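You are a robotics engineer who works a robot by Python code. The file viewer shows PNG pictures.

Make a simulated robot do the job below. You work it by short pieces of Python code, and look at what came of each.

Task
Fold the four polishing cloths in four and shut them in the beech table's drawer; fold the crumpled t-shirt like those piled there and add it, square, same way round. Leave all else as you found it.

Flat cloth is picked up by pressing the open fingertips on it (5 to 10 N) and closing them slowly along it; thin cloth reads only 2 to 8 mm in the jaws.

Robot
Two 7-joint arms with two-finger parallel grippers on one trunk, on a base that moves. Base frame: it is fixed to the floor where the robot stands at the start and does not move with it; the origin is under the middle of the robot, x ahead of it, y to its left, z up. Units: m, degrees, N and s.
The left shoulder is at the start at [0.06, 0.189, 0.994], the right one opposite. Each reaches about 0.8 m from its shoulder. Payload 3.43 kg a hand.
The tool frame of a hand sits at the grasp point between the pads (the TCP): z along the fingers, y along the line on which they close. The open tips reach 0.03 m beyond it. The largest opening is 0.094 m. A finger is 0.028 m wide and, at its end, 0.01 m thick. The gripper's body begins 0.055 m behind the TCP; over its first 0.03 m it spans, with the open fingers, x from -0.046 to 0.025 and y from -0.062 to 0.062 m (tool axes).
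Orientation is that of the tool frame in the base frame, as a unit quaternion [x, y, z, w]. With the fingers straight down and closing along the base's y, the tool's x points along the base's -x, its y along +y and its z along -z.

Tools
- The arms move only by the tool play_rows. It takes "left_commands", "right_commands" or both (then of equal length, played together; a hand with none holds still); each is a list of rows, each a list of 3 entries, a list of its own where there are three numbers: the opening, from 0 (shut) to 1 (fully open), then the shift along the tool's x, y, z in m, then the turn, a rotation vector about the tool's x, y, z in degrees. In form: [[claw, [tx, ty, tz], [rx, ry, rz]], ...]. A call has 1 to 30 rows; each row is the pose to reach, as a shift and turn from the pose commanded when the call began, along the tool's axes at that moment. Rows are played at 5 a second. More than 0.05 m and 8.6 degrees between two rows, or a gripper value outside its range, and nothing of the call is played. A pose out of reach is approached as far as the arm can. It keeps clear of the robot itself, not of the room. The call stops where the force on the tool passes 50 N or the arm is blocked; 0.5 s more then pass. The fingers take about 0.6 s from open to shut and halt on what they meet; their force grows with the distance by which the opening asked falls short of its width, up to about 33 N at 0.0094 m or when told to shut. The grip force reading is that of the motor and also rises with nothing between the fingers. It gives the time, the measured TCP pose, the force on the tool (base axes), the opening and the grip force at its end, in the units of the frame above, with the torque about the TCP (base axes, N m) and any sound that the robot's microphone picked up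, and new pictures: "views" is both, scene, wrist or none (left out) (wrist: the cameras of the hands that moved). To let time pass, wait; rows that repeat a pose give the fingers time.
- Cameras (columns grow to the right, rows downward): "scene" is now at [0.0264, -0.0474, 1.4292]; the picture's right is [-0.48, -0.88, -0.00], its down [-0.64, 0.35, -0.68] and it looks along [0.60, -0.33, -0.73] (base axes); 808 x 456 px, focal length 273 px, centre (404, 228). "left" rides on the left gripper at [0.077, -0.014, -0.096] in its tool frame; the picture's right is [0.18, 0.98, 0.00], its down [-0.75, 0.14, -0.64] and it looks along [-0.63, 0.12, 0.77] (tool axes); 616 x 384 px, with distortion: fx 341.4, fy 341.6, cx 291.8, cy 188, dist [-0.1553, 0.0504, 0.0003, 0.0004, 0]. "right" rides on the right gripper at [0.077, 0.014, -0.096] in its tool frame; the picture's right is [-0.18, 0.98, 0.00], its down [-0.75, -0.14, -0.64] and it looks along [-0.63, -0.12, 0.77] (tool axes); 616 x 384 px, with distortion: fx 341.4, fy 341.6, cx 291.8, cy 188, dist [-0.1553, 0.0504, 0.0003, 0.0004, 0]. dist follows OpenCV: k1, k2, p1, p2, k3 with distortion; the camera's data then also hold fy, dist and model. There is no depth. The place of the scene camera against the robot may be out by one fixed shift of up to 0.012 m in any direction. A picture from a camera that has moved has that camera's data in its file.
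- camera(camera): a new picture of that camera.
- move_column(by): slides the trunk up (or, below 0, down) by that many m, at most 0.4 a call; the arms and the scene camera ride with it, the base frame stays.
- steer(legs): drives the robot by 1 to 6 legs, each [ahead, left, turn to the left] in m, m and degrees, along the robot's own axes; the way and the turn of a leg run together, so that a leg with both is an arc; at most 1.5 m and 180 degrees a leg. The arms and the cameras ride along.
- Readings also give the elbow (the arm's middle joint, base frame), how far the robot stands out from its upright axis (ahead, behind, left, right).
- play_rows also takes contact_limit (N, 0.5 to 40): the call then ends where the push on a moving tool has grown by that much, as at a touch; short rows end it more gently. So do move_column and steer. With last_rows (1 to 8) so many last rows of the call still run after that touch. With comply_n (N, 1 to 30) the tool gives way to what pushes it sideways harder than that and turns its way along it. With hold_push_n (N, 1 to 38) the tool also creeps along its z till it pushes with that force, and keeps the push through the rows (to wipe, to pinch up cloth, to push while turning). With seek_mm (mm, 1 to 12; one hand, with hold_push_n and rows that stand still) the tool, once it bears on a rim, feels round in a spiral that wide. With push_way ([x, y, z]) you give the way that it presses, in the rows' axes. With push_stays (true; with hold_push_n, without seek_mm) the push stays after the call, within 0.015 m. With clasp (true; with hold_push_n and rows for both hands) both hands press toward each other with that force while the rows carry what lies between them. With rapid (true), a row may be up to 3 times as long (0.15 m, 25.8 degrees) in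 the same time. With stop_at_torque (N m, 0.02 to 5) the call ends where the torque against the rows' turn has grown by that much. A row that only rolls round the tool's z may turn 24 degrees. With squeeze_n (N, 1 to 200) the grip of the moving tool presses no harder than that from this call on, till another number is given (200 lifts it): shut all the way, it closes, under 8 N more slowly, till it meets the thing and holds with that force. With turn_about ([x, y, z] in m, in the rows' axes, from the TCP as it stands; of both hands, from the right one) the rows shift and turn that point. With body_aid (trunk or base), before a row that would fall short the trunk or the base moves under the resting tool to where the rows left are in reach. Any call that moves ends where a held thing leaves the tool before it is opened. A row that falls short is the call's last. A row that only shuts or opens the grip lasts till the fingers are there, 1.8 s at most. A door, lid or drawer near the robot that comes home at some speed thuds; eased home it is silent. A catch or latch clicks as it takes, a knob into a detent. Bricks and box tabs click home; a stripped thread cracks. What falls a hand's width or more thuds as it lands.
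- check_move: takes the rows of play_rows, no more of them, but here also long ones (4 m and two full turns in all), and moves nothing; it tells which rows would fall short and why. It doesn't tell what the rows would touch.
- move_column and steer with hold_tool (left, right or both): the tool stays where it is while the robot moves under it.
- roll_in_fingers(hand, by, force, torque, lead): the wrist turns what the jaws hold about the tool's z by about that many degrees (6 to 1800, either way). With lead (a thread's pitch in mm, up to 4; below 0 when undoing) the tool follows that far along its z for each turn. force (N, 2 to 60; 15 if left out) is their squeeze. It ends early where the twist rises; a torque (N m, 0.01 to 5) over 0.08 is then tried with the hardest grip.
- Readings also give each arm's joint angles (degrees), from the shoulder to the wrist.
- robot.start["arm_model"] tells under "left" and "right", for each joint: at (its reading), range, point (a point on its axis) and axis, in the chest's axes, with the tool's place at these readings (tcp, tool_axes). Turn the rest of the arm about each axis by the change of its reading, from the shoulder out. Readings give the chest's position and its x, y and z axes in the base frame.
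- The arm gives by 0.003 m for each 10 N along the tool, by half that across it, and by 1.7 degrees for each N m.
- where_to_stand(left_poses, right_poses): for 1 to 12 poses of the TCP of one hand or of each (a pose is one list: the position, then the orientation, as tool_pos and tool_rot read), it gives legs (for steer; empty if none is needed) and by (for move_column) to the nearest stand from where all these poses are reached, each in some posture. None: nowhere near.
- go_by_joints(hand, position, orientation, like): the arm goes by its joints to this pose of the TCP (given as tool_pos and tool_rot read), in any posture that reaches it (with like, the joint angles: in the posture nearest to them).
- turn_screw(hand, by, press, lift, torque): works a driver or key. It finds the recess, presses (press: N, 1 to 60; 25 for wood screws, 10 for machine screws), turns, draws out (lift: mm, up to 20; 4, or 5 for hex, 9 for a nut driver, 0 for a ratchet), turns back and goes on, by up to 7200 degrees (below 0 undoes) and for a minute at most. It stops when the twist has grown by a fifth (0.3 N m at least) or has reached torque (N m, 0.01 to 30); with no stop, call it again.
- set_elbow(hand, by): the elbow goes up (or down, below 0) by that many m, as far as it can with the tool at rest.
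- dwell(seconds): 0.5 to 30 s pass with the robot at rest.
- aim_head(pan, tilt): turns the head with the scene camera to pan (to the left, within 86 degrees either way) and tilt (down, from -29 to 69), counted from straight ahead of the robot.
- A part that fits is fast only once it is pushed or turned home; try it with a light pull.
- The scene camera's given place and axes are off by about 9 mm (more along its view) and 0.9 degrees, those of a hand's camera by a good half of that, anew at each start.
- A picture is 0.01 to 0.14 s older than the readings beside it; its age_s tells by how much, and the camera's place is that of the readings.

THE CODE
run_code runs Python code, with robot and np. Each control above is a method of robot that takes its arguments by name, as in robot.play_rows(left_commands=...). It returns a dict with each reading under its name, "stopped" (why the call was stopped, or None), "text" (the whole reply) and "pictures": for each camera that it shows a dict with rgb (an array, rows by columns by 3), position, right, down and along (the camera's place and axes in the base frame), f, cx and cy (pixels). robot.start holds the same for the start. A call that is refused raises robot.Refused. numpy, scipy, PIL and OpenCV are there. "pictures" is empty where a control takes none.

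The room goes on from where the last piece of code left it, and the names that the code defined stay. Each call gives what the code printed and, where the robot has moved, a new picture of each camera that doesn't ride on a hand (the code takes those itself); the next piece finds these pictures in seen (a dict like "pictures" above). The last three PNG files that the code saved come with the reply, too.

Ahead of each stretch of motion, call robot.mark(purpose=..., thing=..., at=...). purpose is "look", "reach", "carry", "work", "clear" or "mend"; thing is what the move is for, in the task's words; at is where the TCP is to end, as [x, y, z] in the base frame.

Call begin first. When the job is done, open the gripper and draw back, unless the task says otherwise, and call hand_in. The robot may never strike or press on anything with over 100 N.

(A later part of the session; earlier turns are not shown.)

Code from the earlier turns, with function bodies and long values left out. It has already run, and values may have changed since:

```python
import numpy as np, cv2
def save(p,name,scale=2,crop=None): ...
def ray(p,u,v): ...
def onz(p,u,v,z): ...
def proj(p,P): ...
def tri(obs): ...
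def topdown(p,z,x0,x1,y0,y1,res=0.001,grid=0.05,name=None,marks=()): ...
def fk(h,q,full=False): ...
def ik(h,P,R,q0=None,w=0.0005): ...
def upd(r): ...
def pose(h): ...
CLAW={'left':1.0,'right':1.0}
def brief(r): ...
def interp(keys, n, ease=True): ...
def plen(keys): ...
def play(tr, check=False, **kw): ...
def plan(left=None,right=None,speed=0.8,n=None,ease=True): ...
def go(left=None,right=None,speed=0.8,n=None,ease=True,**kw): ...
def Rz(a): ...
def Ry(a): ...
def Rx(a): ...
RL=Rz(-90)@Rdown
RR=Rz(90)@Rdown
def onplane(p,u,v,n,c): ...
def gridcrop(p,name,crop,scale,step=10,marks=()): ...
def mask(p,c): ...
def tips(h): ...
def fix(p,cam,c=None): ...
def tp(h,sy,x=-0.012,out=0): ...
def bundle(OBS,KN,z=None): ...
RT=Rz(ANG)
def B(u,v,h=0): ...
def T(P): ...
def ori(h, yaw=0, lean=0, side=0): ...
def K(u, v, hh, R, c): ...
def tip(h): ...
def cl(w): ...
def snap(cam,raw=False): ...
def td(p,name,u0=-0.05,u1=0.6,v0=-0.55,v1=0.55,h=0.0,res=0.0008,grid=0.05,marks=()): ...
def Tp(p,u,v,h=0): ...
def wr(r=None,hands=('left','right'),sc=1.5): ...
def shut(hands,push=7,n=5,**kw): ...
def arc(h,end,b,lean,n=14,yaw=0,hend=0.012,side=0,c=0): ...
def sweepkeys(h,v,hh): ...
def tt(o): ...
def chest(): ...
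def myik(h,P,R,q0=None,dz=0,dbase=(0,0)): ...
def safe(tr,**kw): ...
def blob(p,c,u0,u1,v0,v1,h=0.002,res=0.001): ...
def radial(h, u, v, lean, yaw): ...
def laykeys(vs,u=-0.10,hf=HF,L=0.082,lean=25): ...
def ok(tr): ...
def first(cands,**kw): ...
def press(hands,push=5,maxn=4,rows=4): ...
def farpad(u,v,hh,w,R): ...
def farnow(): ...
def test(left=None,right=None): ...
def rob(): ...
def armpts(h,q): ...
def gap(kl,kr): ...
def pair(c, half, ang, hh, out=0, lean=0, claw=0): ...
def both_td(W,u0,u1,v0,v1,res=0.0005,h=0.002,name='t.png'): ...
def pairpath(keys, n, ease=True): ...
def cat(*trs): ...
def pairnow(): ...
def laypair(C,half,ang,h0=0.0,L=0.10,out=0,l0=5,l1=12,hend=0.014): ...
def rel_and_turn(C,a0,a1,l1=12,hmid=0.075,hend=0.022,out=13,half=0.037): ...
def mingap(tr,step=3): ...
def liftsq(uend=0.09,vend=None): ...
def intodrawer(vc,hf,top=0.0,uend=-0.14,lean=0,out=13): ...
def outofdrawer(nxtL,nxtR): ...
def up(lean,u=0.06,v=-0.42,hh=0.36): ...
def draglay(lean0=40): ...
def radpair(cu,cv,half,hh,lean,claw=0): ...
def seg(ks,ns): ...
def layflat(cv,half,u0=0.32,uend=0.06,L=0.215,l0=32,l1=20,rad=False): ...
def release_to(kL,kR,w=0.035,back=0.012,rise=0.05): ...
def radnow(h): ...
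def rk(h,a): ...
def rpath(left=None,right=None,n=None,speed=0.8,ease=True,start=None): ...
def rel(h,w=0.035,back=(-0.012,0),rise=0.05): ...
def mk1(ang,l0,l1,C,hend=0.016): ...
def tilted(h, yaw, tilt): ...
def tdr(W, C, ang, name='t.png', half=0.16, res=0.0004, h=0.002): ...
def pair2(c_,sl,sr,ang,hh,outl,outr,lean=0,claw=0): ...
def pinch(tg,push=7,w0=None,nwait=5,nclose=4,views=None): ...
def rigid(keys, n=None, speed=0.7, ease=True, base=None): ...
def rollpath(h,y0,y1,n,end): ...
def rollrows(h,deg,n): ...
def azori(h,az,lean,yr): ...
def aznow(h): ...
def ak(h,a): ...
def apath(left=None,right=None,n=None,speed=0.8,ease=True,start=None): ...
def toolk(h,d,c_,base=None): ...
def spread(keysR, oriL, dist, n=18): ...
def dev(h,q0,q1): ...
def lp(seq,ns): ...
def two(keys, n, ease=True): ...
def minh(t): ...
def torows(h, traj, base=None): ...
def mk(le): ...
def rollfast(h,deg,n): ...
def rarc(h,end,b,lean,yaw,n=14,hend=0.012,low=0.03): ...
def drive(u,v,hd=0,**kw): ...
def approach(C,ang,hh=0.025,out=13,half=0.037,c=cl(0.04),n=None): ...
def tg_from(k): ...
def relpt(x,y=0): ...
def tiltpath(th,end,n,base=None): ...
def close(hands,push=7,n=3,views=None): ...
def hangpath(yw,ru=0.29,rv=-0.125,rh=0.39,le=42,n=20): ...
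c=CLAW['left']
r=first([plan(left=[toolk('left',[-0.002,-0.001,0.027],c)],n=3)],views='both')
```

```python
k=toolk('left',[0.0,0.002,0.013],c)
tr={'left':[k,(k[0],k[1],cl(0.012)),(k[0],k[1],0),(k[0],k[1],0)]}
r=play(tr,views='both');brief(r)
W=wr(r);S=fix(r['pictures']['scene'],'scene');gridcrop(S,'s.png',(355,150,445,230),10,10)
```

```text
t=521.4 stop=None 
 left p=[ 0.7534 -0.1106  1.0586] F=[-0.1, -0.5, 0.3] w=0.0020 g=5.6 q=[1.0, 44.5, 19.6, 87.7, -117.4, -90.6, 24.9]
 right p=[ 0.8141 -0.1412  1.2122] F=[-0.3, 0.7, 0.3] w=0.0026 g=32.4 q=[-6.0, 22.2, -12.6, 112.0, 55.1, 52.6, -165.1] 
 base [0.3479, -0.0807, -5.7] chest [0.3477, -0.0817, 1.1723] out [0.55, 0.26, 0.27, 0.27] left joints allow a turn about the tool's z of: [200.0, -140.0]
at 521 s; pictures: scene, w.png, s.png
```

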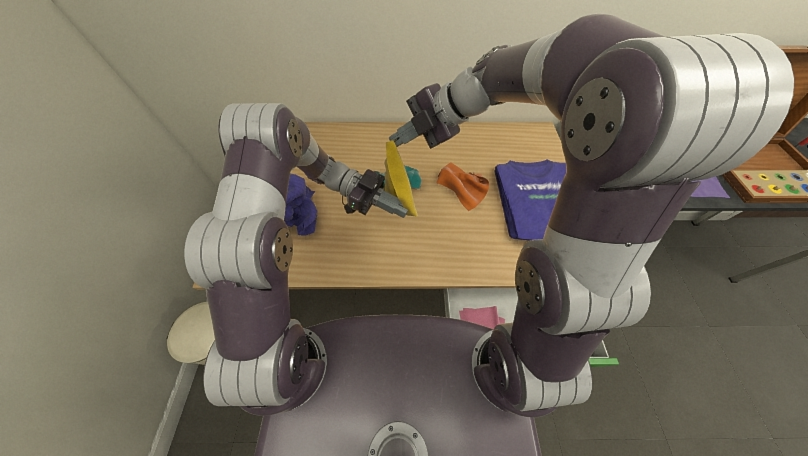

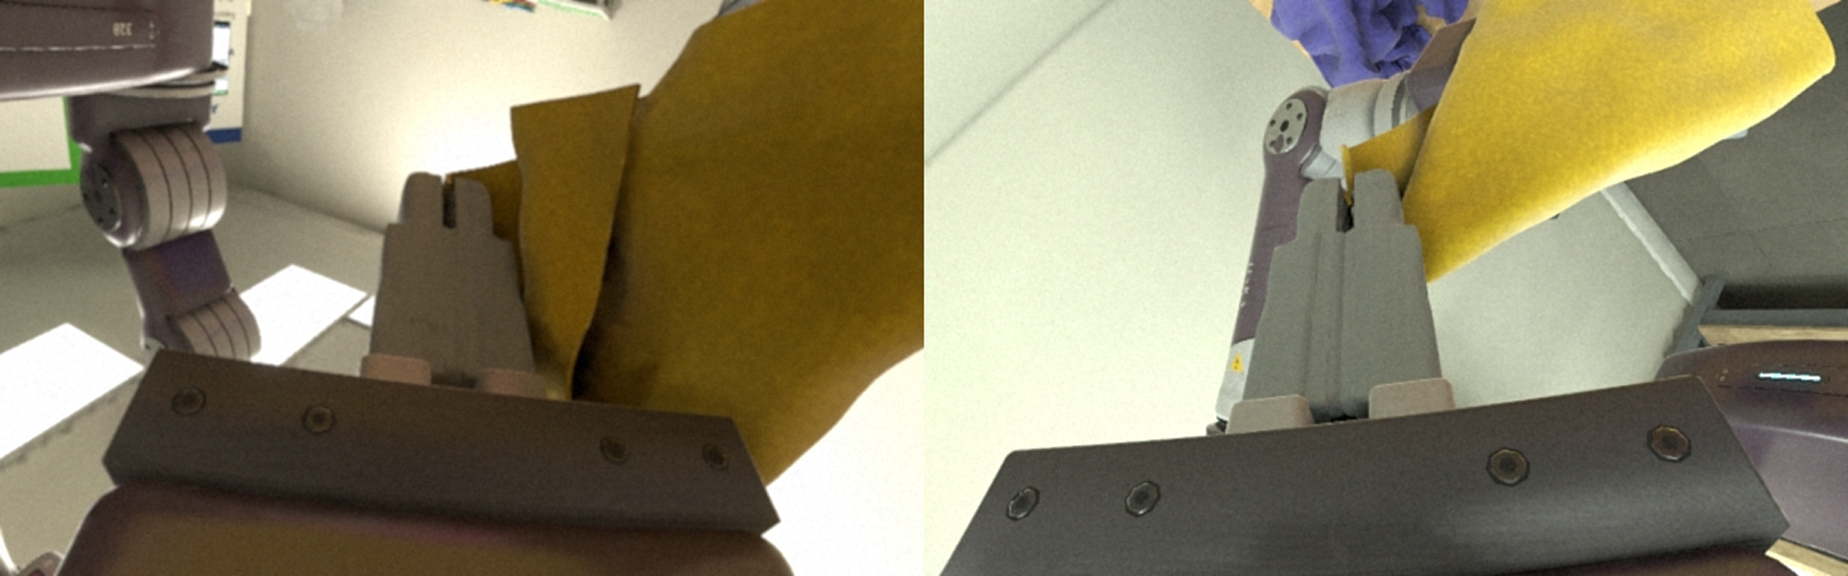

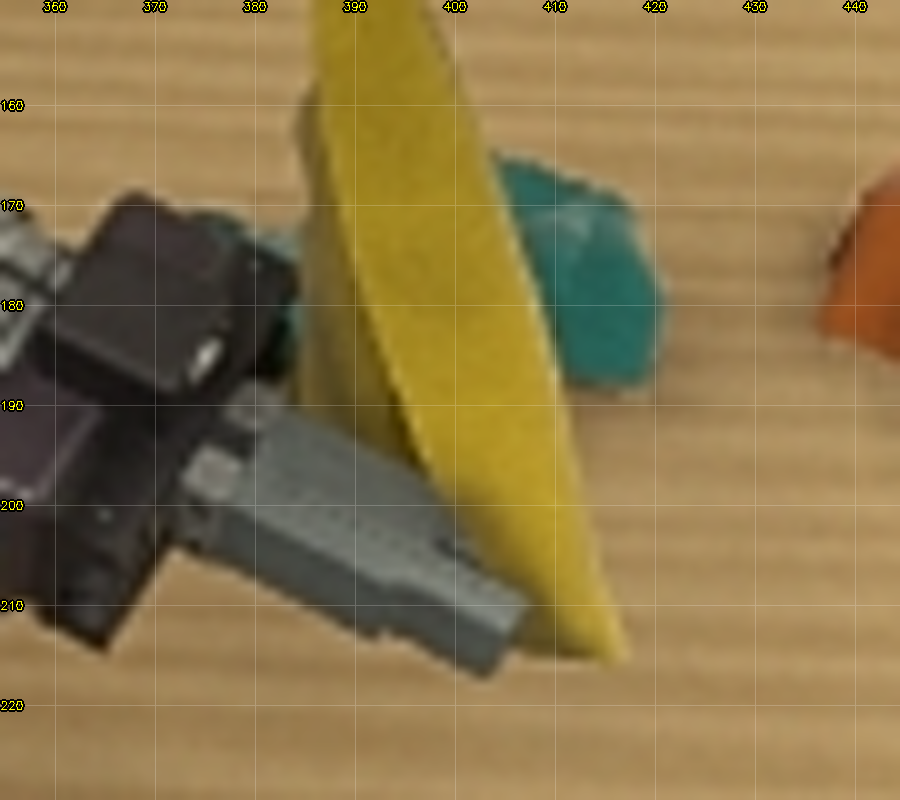

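```python
r=upd(robot.play_rows(left_commands=[[cl(0.0075),[0,0,0.001],[0,0,0]],[0,[0,0,0.002],[0,0,0]],[0,[0,0,0.002],[0,0,0]],[0,[0,0,0.002],[0,0,0]]],views='wrist'));brief(r)
W=wr(r);S=snap('scene');gridcrop(S,'s.png',(355,150,445,230),10,10)
```

```text
t=522.3 stop=None 
 left p=[ 0.7523 -0.1122  1.0577] F=[0.0, -0.3, 0.4] w=0.0020 g=33.2 q=[0.8, 44.5, 19.7, 87.8, -117.2, -90.5, 24.8]
 right p=[ 0.814  -0.1412  1.2122] F=[-0.2, 0.6, 0.2] w=0.0026 g=32.7 q=[-6.0, 22.2, -12.6, 112.0, 55.1, 52.6, -165.1] 
 base [0.3479, -0.0807, -5.7] chest [0.3477, -0.0818, 1.1723] out [0.55, 0.26, 0.27, 0.27] left joints allow a turn about the tool's z of: [200.0, -140.0]
at 523 s; pictures: scene, w.png, s.png
```

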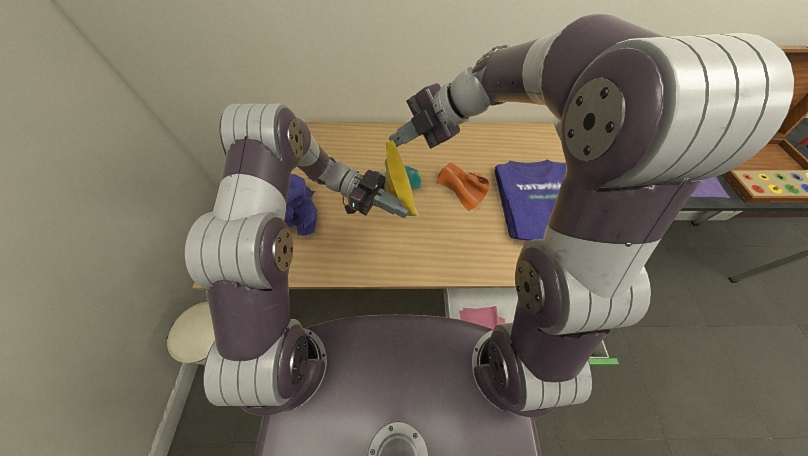

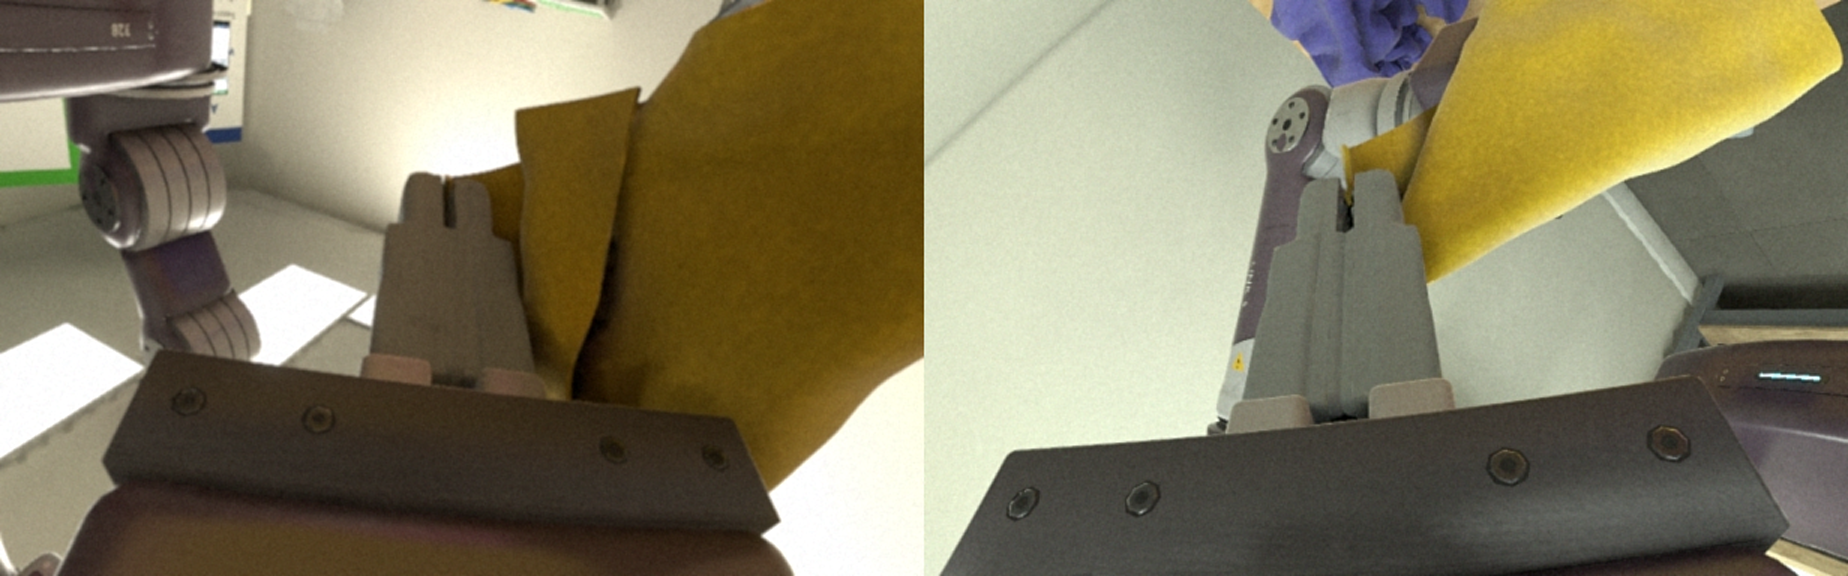

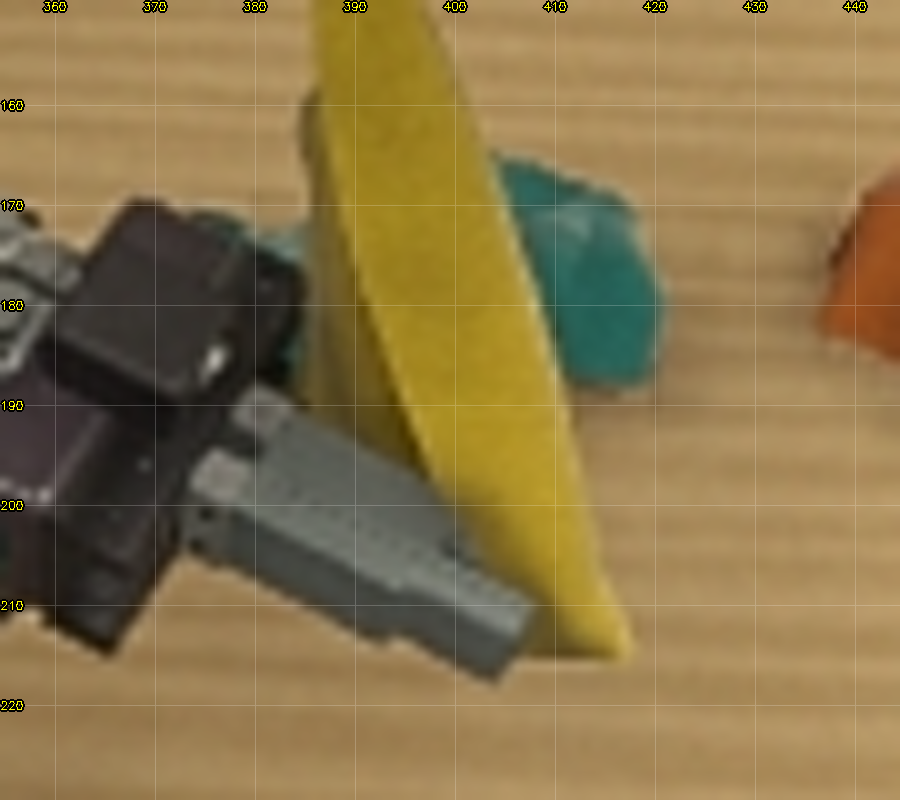

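```python
robot.mark(purpose='work',thing='yellow polishing cloth: spread it between both hands',at=list(map(float,B(0.22,0.04,0.32))))
def spread2(endR,oriR,dist,azl,n1=19,n2=5,le2=28):
    t=spread([*endR,*oriR,0],[[-75,72,85],[-35,66,60],[azl,58,-azl+8]],dist,n=n1)
    e=(endR[0],endR[1]+dist,endR[2]);k=ak('left',[*e,azl,le2,-azl,0])
    return cat(t,{'left':interp([t['left'][-1],k],n2,False),'right':[t['right'][-1]]*n2})
def unflipped(tr):
    P,R,c_=tr['left'][-1];t=T(P+0.03*R[:,2]);ex=interp([tr['left'][-1],K(*t,RT@Ry(-26)@Rx(14)@RL,0)],3,False)
    return ok({'left':tr['left']+ex})[0]
good=[]
for azl in (-9,-6,-12,-3,-15):
    tr=spread2((0.23,-0.15,0.30),(14,30,-14),0.19,azl);g=ok(tr);u_=unflipped(tr);print(azl,g[1][:150],u_,mingap(tr))
    if g[0] and u_: good.append(tr);break
r=first(good,views='both')
if r: W=wr(r);S=fix(r['pictures']['scene'],'scene');save(S,'s.png',6,(310,120,480,260))
```

```text
-9 left hand would fall short: row 23, 24 (row 23: the arm can't take that pose from this posture; short by 0.003 m and 6.0 degrees; another posture of t False 0.085
-6 left hand would fall short: row 23, 24 (row 23: the arm can't take that pose from this posture; short by 0.004 m and 7.0 degrees; another posture of t False 0.085
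-12 left hand would fall short: row 24 (row 24: joint 5 at its end (1 is at the shoulder); short by 0.003 m and 6.0 degrees; another posture of the arm re False 0.085
-3 left hand would fall short: row 23, 24 (row 23: the arm can't take that pose from this posture; short by 0.004 m and 7.0 degrees; another posture of t False 0.085
-15 left hand would fall short: row 23 (row 23: the arm can't take that pose from this posture; short by 0.003 m and 5.0 degrees; another posture of the a False 0.085
NOT PLAYED
at 523 s; pictures: scene
```

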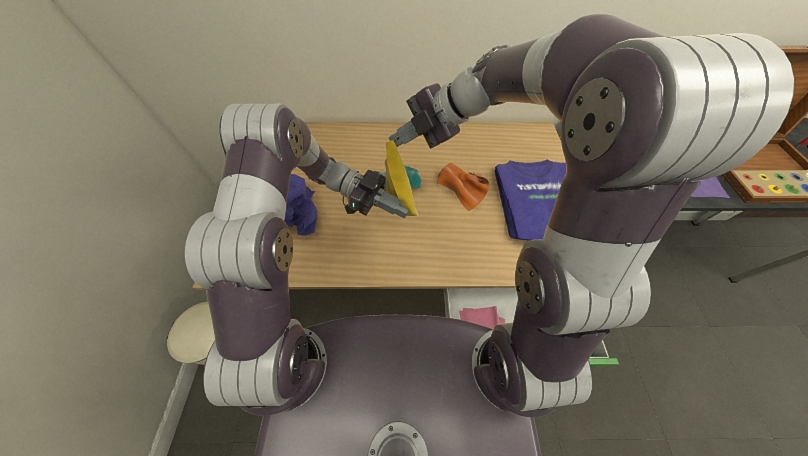

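```python
tr=spread([0.23,-0.15,0.30,14,30,-14,0],[[-75,72,85],[-35,66,60],[-9,56,17]],0.19,n=19)
r=first([tr],views='both')
def through(h,le2,endside,lefinal=None):
    a=aznow(h);t=a[:3];res=[]
    sg=1 if h=='left' else -1
    for n in(4,3,5):
      for d in (0,2,-2,4,-4,6,-6,9,-9):
        k=ak(h,[*t,a[3]+d,le2,-(a[3]+d),CLAW[h]]);rows=interp([(*pose(h),CLAW[h]),k],n,False)
        ex=interp([k,K(*t,RT@Ry(-le2+2)@Rx(14*sg)@(RL if h=='left' else RR),CLAW[h])],3,False)
        if ok({h:rows+ex})[0]: print('through',n,d);return {h:rows}
    print('no way through')
if r:
    W=wr(r);S=fix(r['pictures']['scene'],'scene');save(S,'s.png',6,(310,120,480,260))
    trL=through('left',28,0)
```

```text
variant 0
t=527.3 stop=None 
 left p=[ 0.8584 -0.0057  1.1187] F=[-0.3, -0.7, 0.2] w=0.0020 g=32.9 q=[-7.6, -0.2, 30.6, 119.5, -1.4, -26.0, -72.1]
 right p=[ 0.8497 -0.2034  1.128 ] F=[-0.2, 0.8, 0.3] w=0.0026 g=33.1 q=[-14.9, 24.4, -9.2, 116.8, -1.0, 17.7, -74.9] 
 base [0.3479, -0.0807, -5.7] chest [0.3471, -0.0815, 1.1723] out [0.54, 0.26, 0.27, 0.27] left joints allow a turn about the tool's z of: [100.0, -240.0] right joints allow a turn about the tool's z of: [250.0, -100.0]
tips [0.2308 0.0396 0.2999] [ 0.2296 -0.1506  0.3001]
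through 4 0
at 529 s; pictures: scene, w.png, s.png
```

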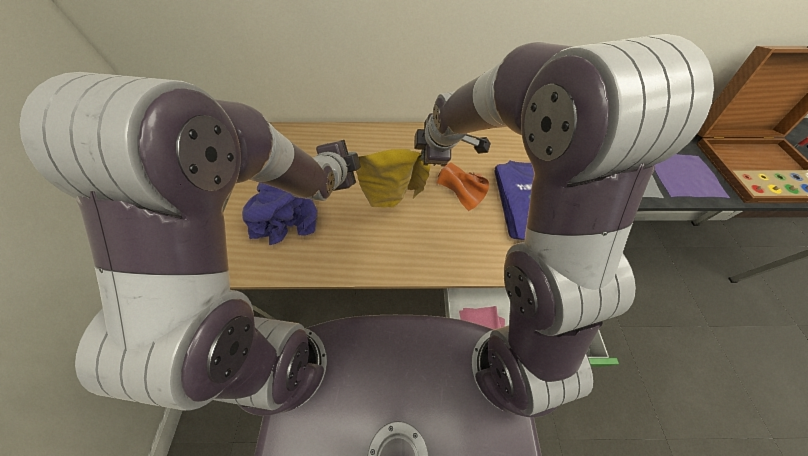

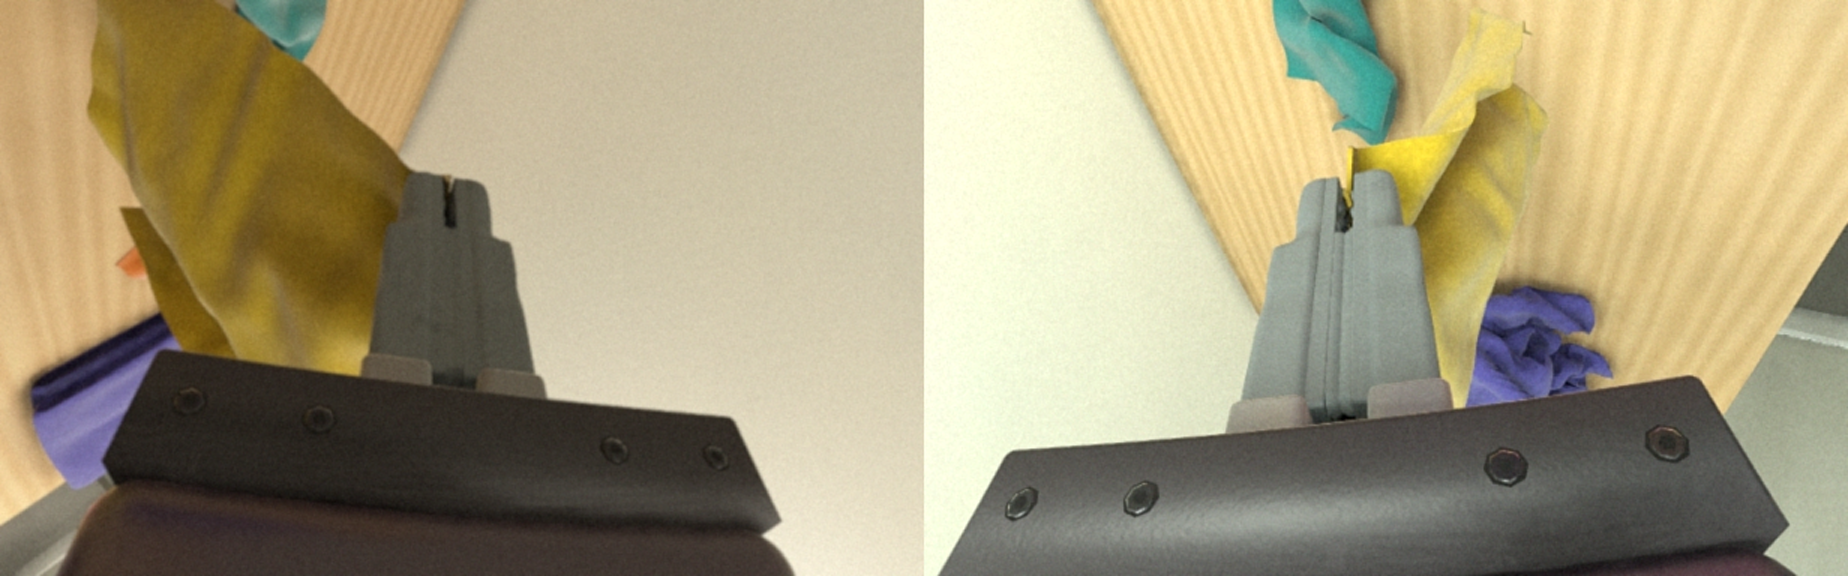

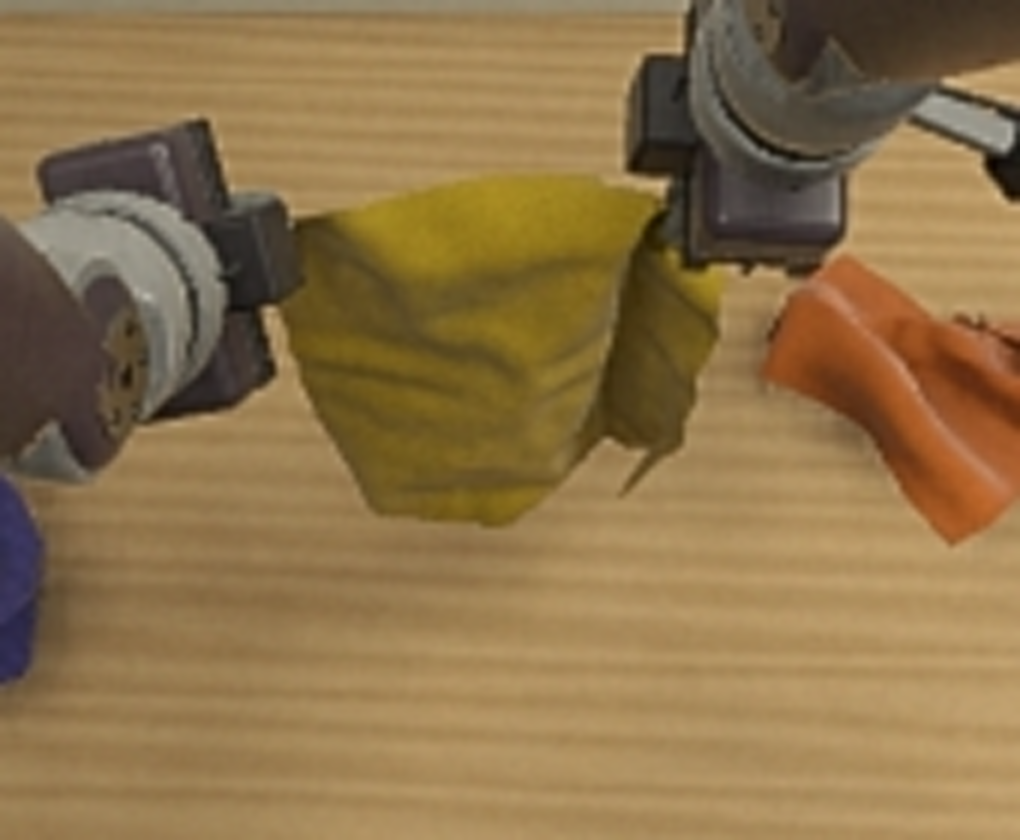

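```python
r=first([trL])
def taut(h='left',maxd=0.035,lim=2):
    P_,R_=pose(h);d=B(*tip(h))-B(*tip('right' if h=='left' else 'left'));d/=np.linalg.norm(d)
    r=play({h:[(P_+d*s,R_,0) for s in np.arange(1,int(maxd/0.005)+1)*0.005]},contact_limit=lim)
    print('taut',r['stopped'] is not None,np.linalg.norm(tip('left')-tip('right')),r['left_wrist_force'],r['left_width'],r['right_width']);return r
if r:
    r=taut()
    W=wr(None);S=snap('scene');save(S,'s.png',6,(310,120,480,260))
```

```text
variant 0
t=531.2 stop=None 
 left p=[ 0.8692 -0.0078  1.1279] F=[-0.2, -0.7, 0.3] w=0.0020 g=32.8 q=[-7.7, 15.8, 5.1, 110.3, 0.7, 20.8, -82.1]
 right p=[ 0.8502 -0.2031  1.1278] F=[0.2, 0.9, 0.5] w=0.0026 g=33.7 q=[-15.0, 23.7, -7.9, 116.3, -1.1, 17.6, -74.8] 
 base [0.3479, -0.0807, -5.7] chest [0.3477, -0.0816, 1.1728] out [0.54, 0.26, 0.27, 0.27] left joints allow a turn about the tool's z of: [90.0, -250.0]
tips [0.2312 0.0402 0.2994] [ 0.23   -0.1503  0.2998]
taut True 0.20388407962604854 [0.1, -1.8, 0.3] 0.002 0.0026
at 534 s; pictures: scene, w.png, s.png
```

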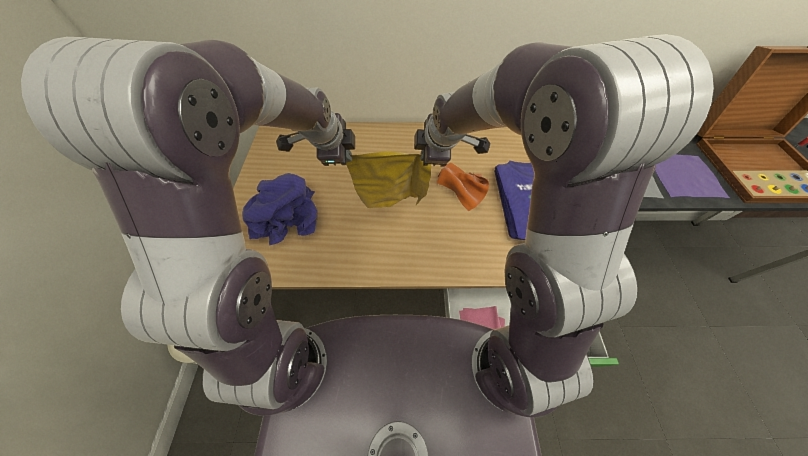

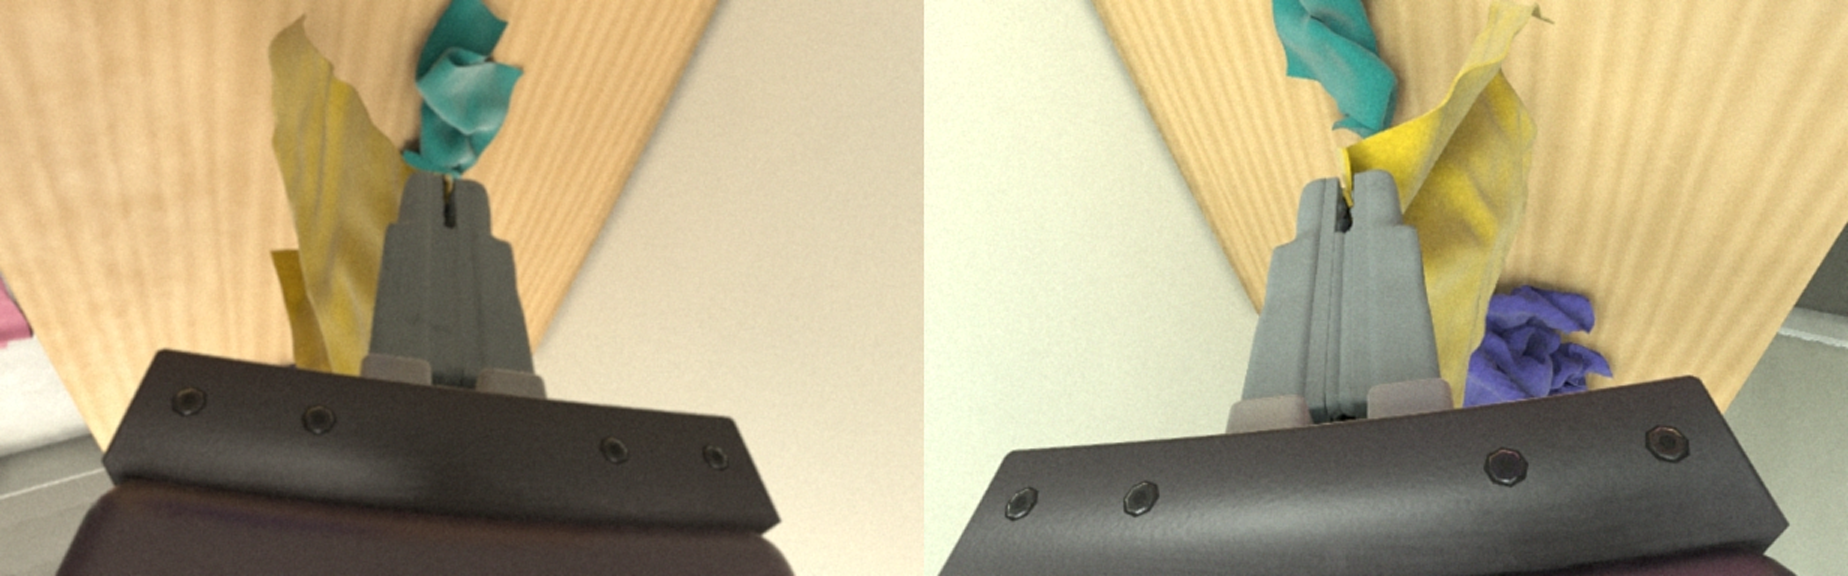

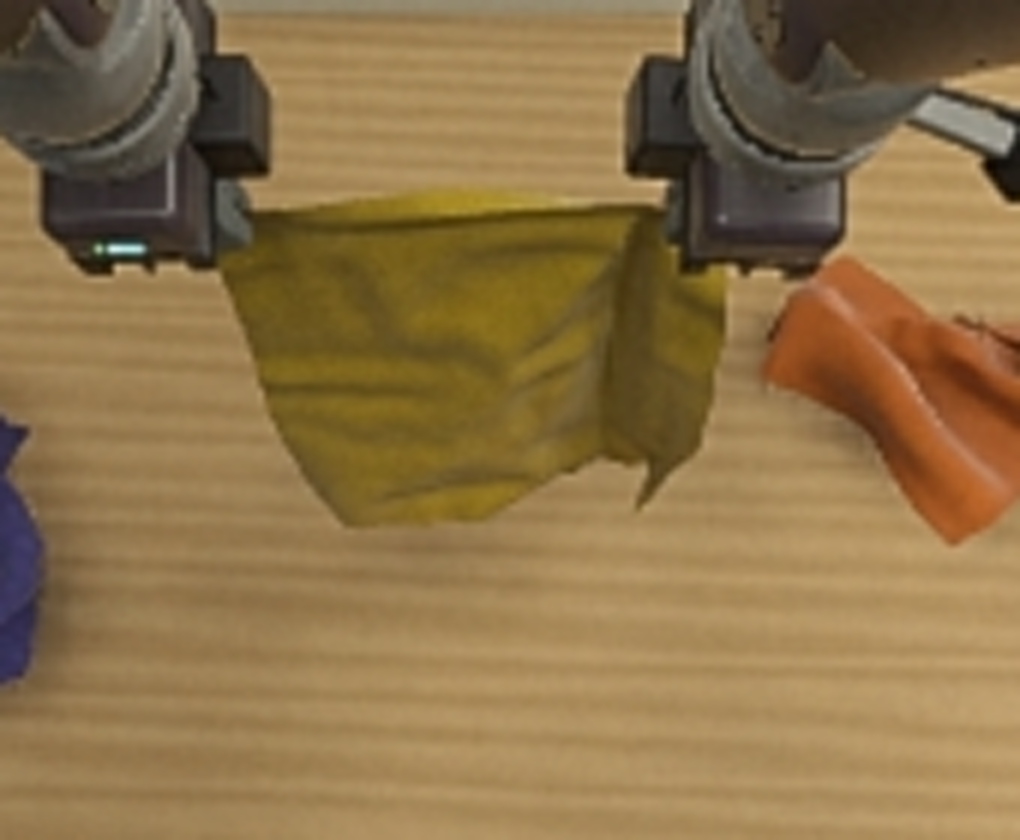

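```python
robot.mark(purpose='work',thing='yellow polishing cloth: draw it flat over the table edge',at=list(map(float,B(0.275,0.055,0.05))))
r=drive(-0.40,-0.05);pn=pairnow();print(pn)
def dragpath(half,vc,uend=0.275,le=(26,18,10,8,14,27),n=28,ymod=(0,0)):
    ks=[(-0.02,0.27),(-0.06,0.215),(-0.06,0.11),(-0.025,0.045),(0.05,0.03),(uend,0.026)]
    return rpath(left=[[u,vc+half,hh,l_,ymod[0],0] for (u,hh),l_ in zip(ks,le)],right=[[u,vc-half,hh,l_,ymod[1],0] for (u,hh),l_ in zip(ks,le)],n=n)
def dragpath(half,vc,uend=0.275,le=(26,18,10,8,14,27),n=28):
    ks=np.array([(-0.02,0.27),(-0.06,0.215),(-0.06,0.11),(-0.025,0.045),(0.05,0.03),(uend,0.026)]);pn=pairnow();aL,aR=radnow('left'),radnow('right')
    A=np.array([[pn[0],pn[1],pn[4],pn[2],aL[3],aR[3],aL[4],aR[4]]]+[[u,vc,hh,half,l_,l_,0,0] for (u,hh),l_ in zip(ks,le)])
    d=np.r_[0,np.cumsum(np.linalg.norm(np.diff(A[:,:3],axis=0),axis=1))];t=np.arange(1,n+1)/n;t=0.6*t+0.4*(3*t*t-2*t**3)
    rows=[[np.interp(x*d[-1],d,A[:,j]) for j in range(8)] for x in t]
    return {'left':[rk('left',[a[0],a[1]+a[3],a[2],a[4],a[6],0]) for a in rows],'right':[rk('right',[a[0],a[1]-a[3],a[2],a[5],a[7],0]) for a in rows]}
hf_=pn[2]-0.001
r=first([dragpath(hf_,-0.05),dragpath(hf_,-0.05,le=(22,12,4,2,8,25)),dragpath(hf_,-0.05,le=(28,24,20,18,22,28))],views='both')
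if r:
    W=wr(r);S=snap('scene');td(S,'t.png',-0.02,0.34,-0.25,0.15,0.003,0.0004,0.02,marks=[tip('left'),tip('right')])
```

```text
stopped None rob [-0.3993 -0.0534 -0.4   ]
[np.float64(0.12495143542204383), np.float64(-0.015324629773944803), np.float64(0.10182466231443675), np.float64(0.41010430207920334), np.float64(0.30137910620148295)]
variant 0
t=543.2 stop=None 
 left p=[ 0.9153 -0.0023  0.8531] F=[0.1, -0.7, 0.4] w=0.0020 g=32.8 q=[-8.0, 69.9, 9.2, 60.3, -0.8, 13.7, -81.2]
 right p=[ 0.8979 -0.2064  0.8536] F=[-0.2, 1.0, 0.5] w=0.0026 g=33.1 q=[-8.4, 74.7, -1.2, 66.6, -0.4, 12.8, -81.3] 
 base [0.2466, -0.0495, -5.4] chest [0.2488, -0.0475, 1.1702] out [0.69, 0.26, 0.26, 0.26] left joints allow a turn about the tool's z of: [90.0, -250.0] right joints allow a turn about the tool's z of: [250.0, -90.0]
tips [0.276  0.0501 0.0243] [ 0.2766 -0.151   0.0248]
at 543 s; pictures: scene, w.png, t.png
```

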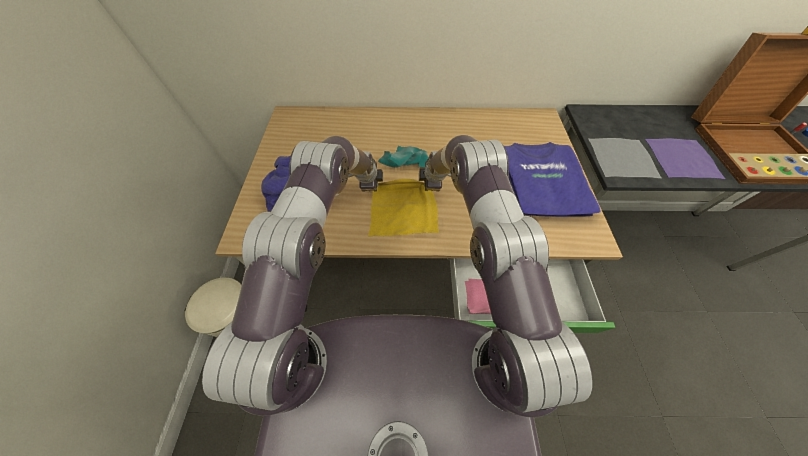

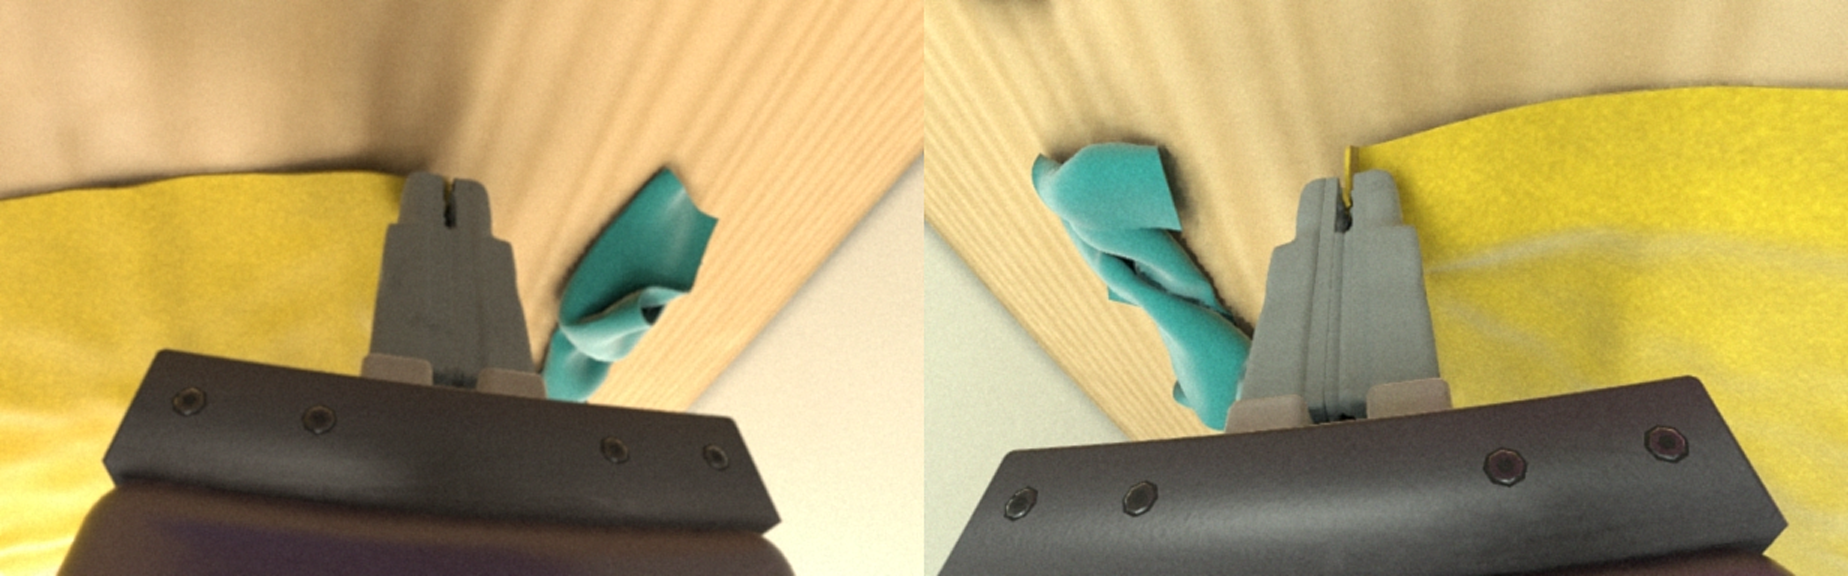

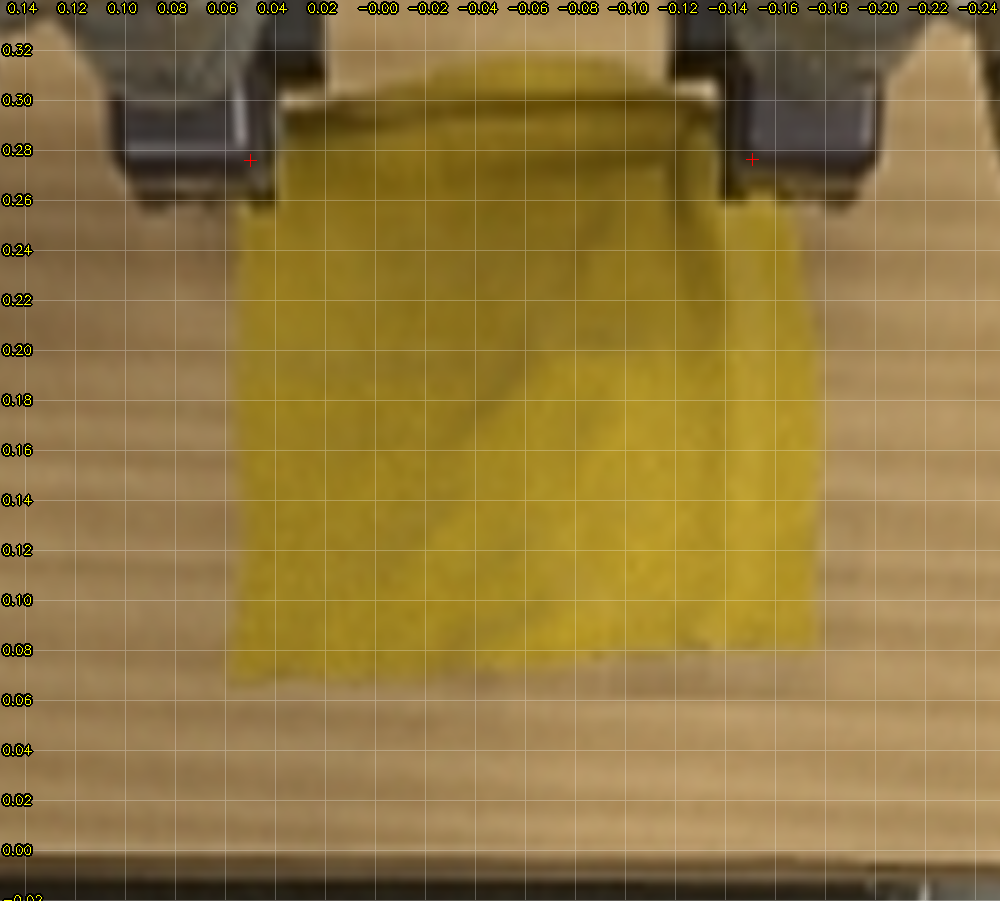

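```python
robot.mark(purpose='work',thing='yellow polishing cloth: first fold',at=list(map(float,B(0.1,0.05,0.04))))
c_=[{'left':rarc('left',(0.098,0.049),0.064,le,0,low=0.02),'right':rarc('right',(0.114,-0.151),0.064,le,0,low=0.02)} for le in(30,35,25)]
r=first(c_,views='both')
if r:
    W=wr(r);S=fix(r['pictures']['scene'],'scene');both_td(W,0.03,0.24,-0.22,0.09,0.00035,0.002)
```

```text
variant 0
t=547.0 stop=None 
 left p=[0.7362 0.0132 0.8394] F=[0.1, -1.4, 0.3] w=0.0020 g=32.7 q=[-11.2, 46.6, 29.7, 100.8, -0.4, -27.7, -78.2]
 right p=[ 0.7339 -0.1929  0.8397] F=[-0.2, 1.5, 0.8] w=0.0026 g=32.9 q=[-11.4, 52.1, 20.4, 102.8, 0.5, -25.4, -79.2] 
 base [0.2466, -0.0495, -5.4] chest [0.2477, -0.0476, 1.1726] out [0.52, 0.26, 0.27, 0.27] left joints allow a turn about the tool's z of: [90.0, -250.0] right joints allow a turn about the tool's z of: [250.0, -90.0]
tips [0.0978 0.0487 0.0115] [ 0.1133 -0.1509  0.0117]
at 547 s; pictures: scene, w.png, t.png
```

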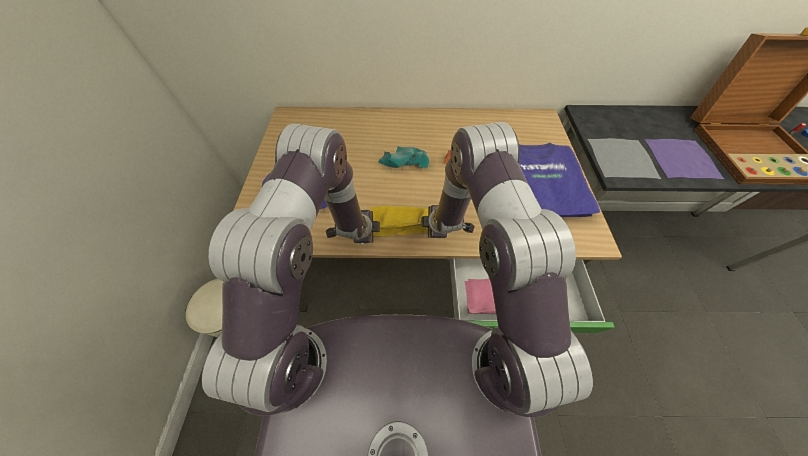

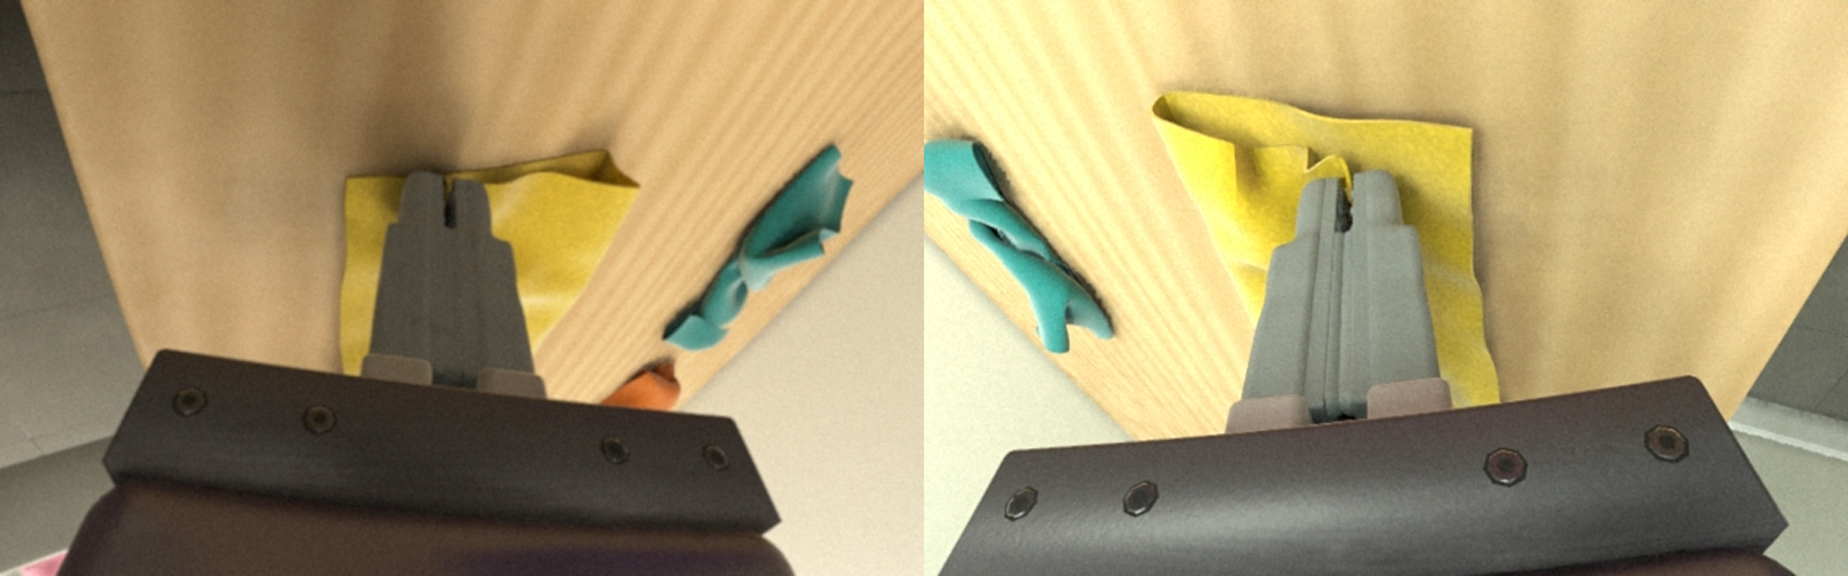

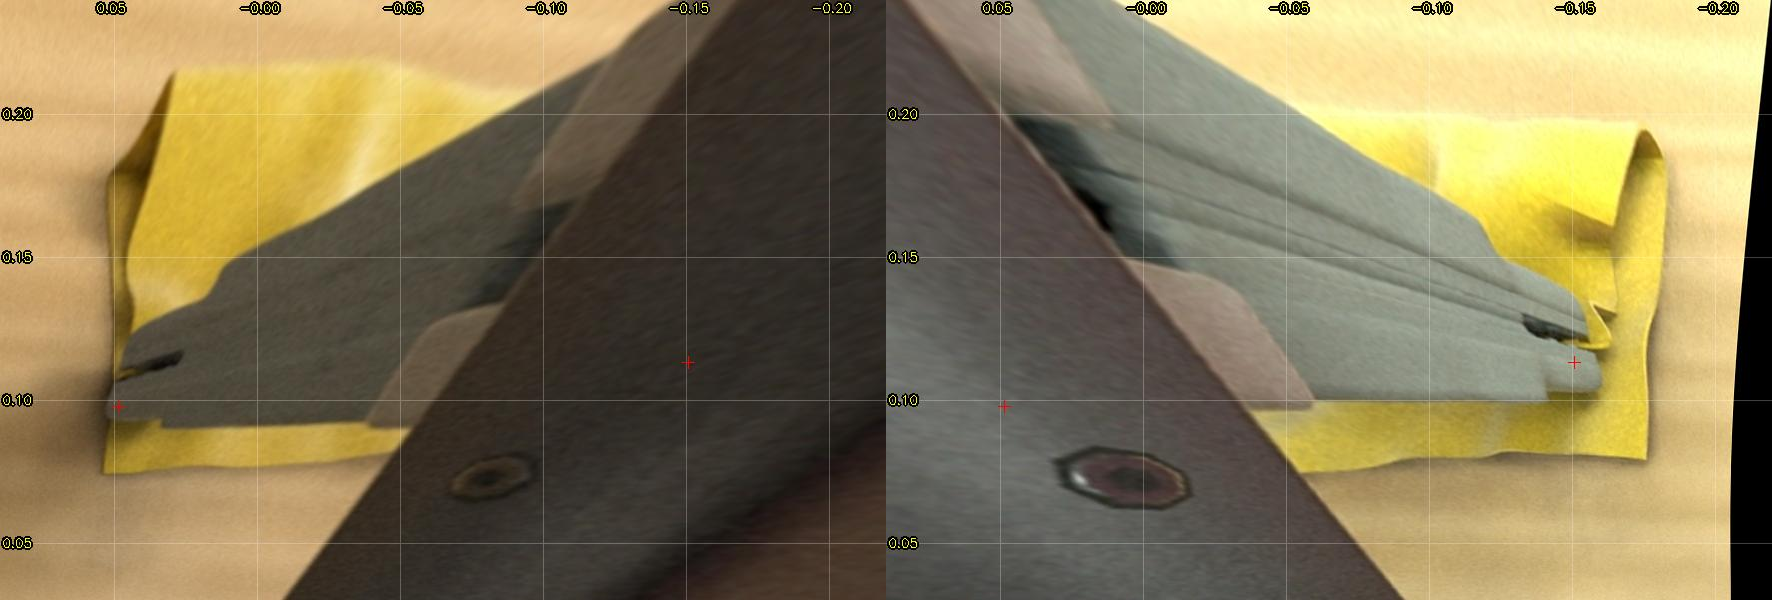

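```python
c=cl(0.028)
t0=rpath(left=[[0.087,0.049,0.010,30,0,0]],right=[[0.099,-0.152,0.010,30,0,0]],n=2,ease=False)
sL,sR=[0.087,0.049,0.010,30,0,0],[0.099,-0.152,0.010,30,0,0]
eL,eR=[0.083,0.049,0.013,30,0,c],[0.095,-0.153,0.013,30,0,c]
t1=rpath(left=[eL],right=[eR],n=3,ease=False,start={'left':sL,'right':sR})
t2=rpath(left=[[0.058,0.05,0.021,27,0,c],[0.06,0.075,0.06,15,0,c],[0.10,0.11,0.12,0,0,c]],right=[[0.07,-0.154,0.021,27,0,c],[0.075,-0.175,0.06,15,0,c],[0.12,-0.195,0.12,0,-10,cl(0.06)]],n=9,start={'left':eL,'right':eR})
r=first([cat(t0,t1,t2)],views='both')
if r:
    W=wr(r);S=fix(r['pictures']['scene'],'scene');td(S,'t.png',-0.02,0.26,-0.25,0.15,0.003,0.0004,0.02,marks=[tip('left'),tip('right')])
```

```text
variant 0
t=550.3 stop=None 
 left p=[0.7587 0.0704 0.9527] F=[-0.1, -0.9, 0.2] w=0.0261 g=0.1 q=[-3.4, 42.0, 10.9, 91.5, 0.1, 35.6, -86.6]
 right p=[ 0.7517 -0.2367  0.9522] F=[-0.4, 0.8, 0.9] w=0.0591 g=0.1 q=[-5.5, 48.4, 3.3, 89.9, 0.4, 38.0, -74.8] 
 base [0.2465, -0.0495, -5.4] chest [0.2481, -0.0474, 1.1726] out [0.57, 0.26, 0.27, 0.26] left joints allow a turn about the tool's z of: [80.0, -260.0] right joints allow a turn about the tool's z of: [240.0, -90.0]
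tips [0.1002 0.1106 0.1207] [ 0.1203 -0.1957  0.1202]
at 550 s; pictures: scene, w.png, t.png
```

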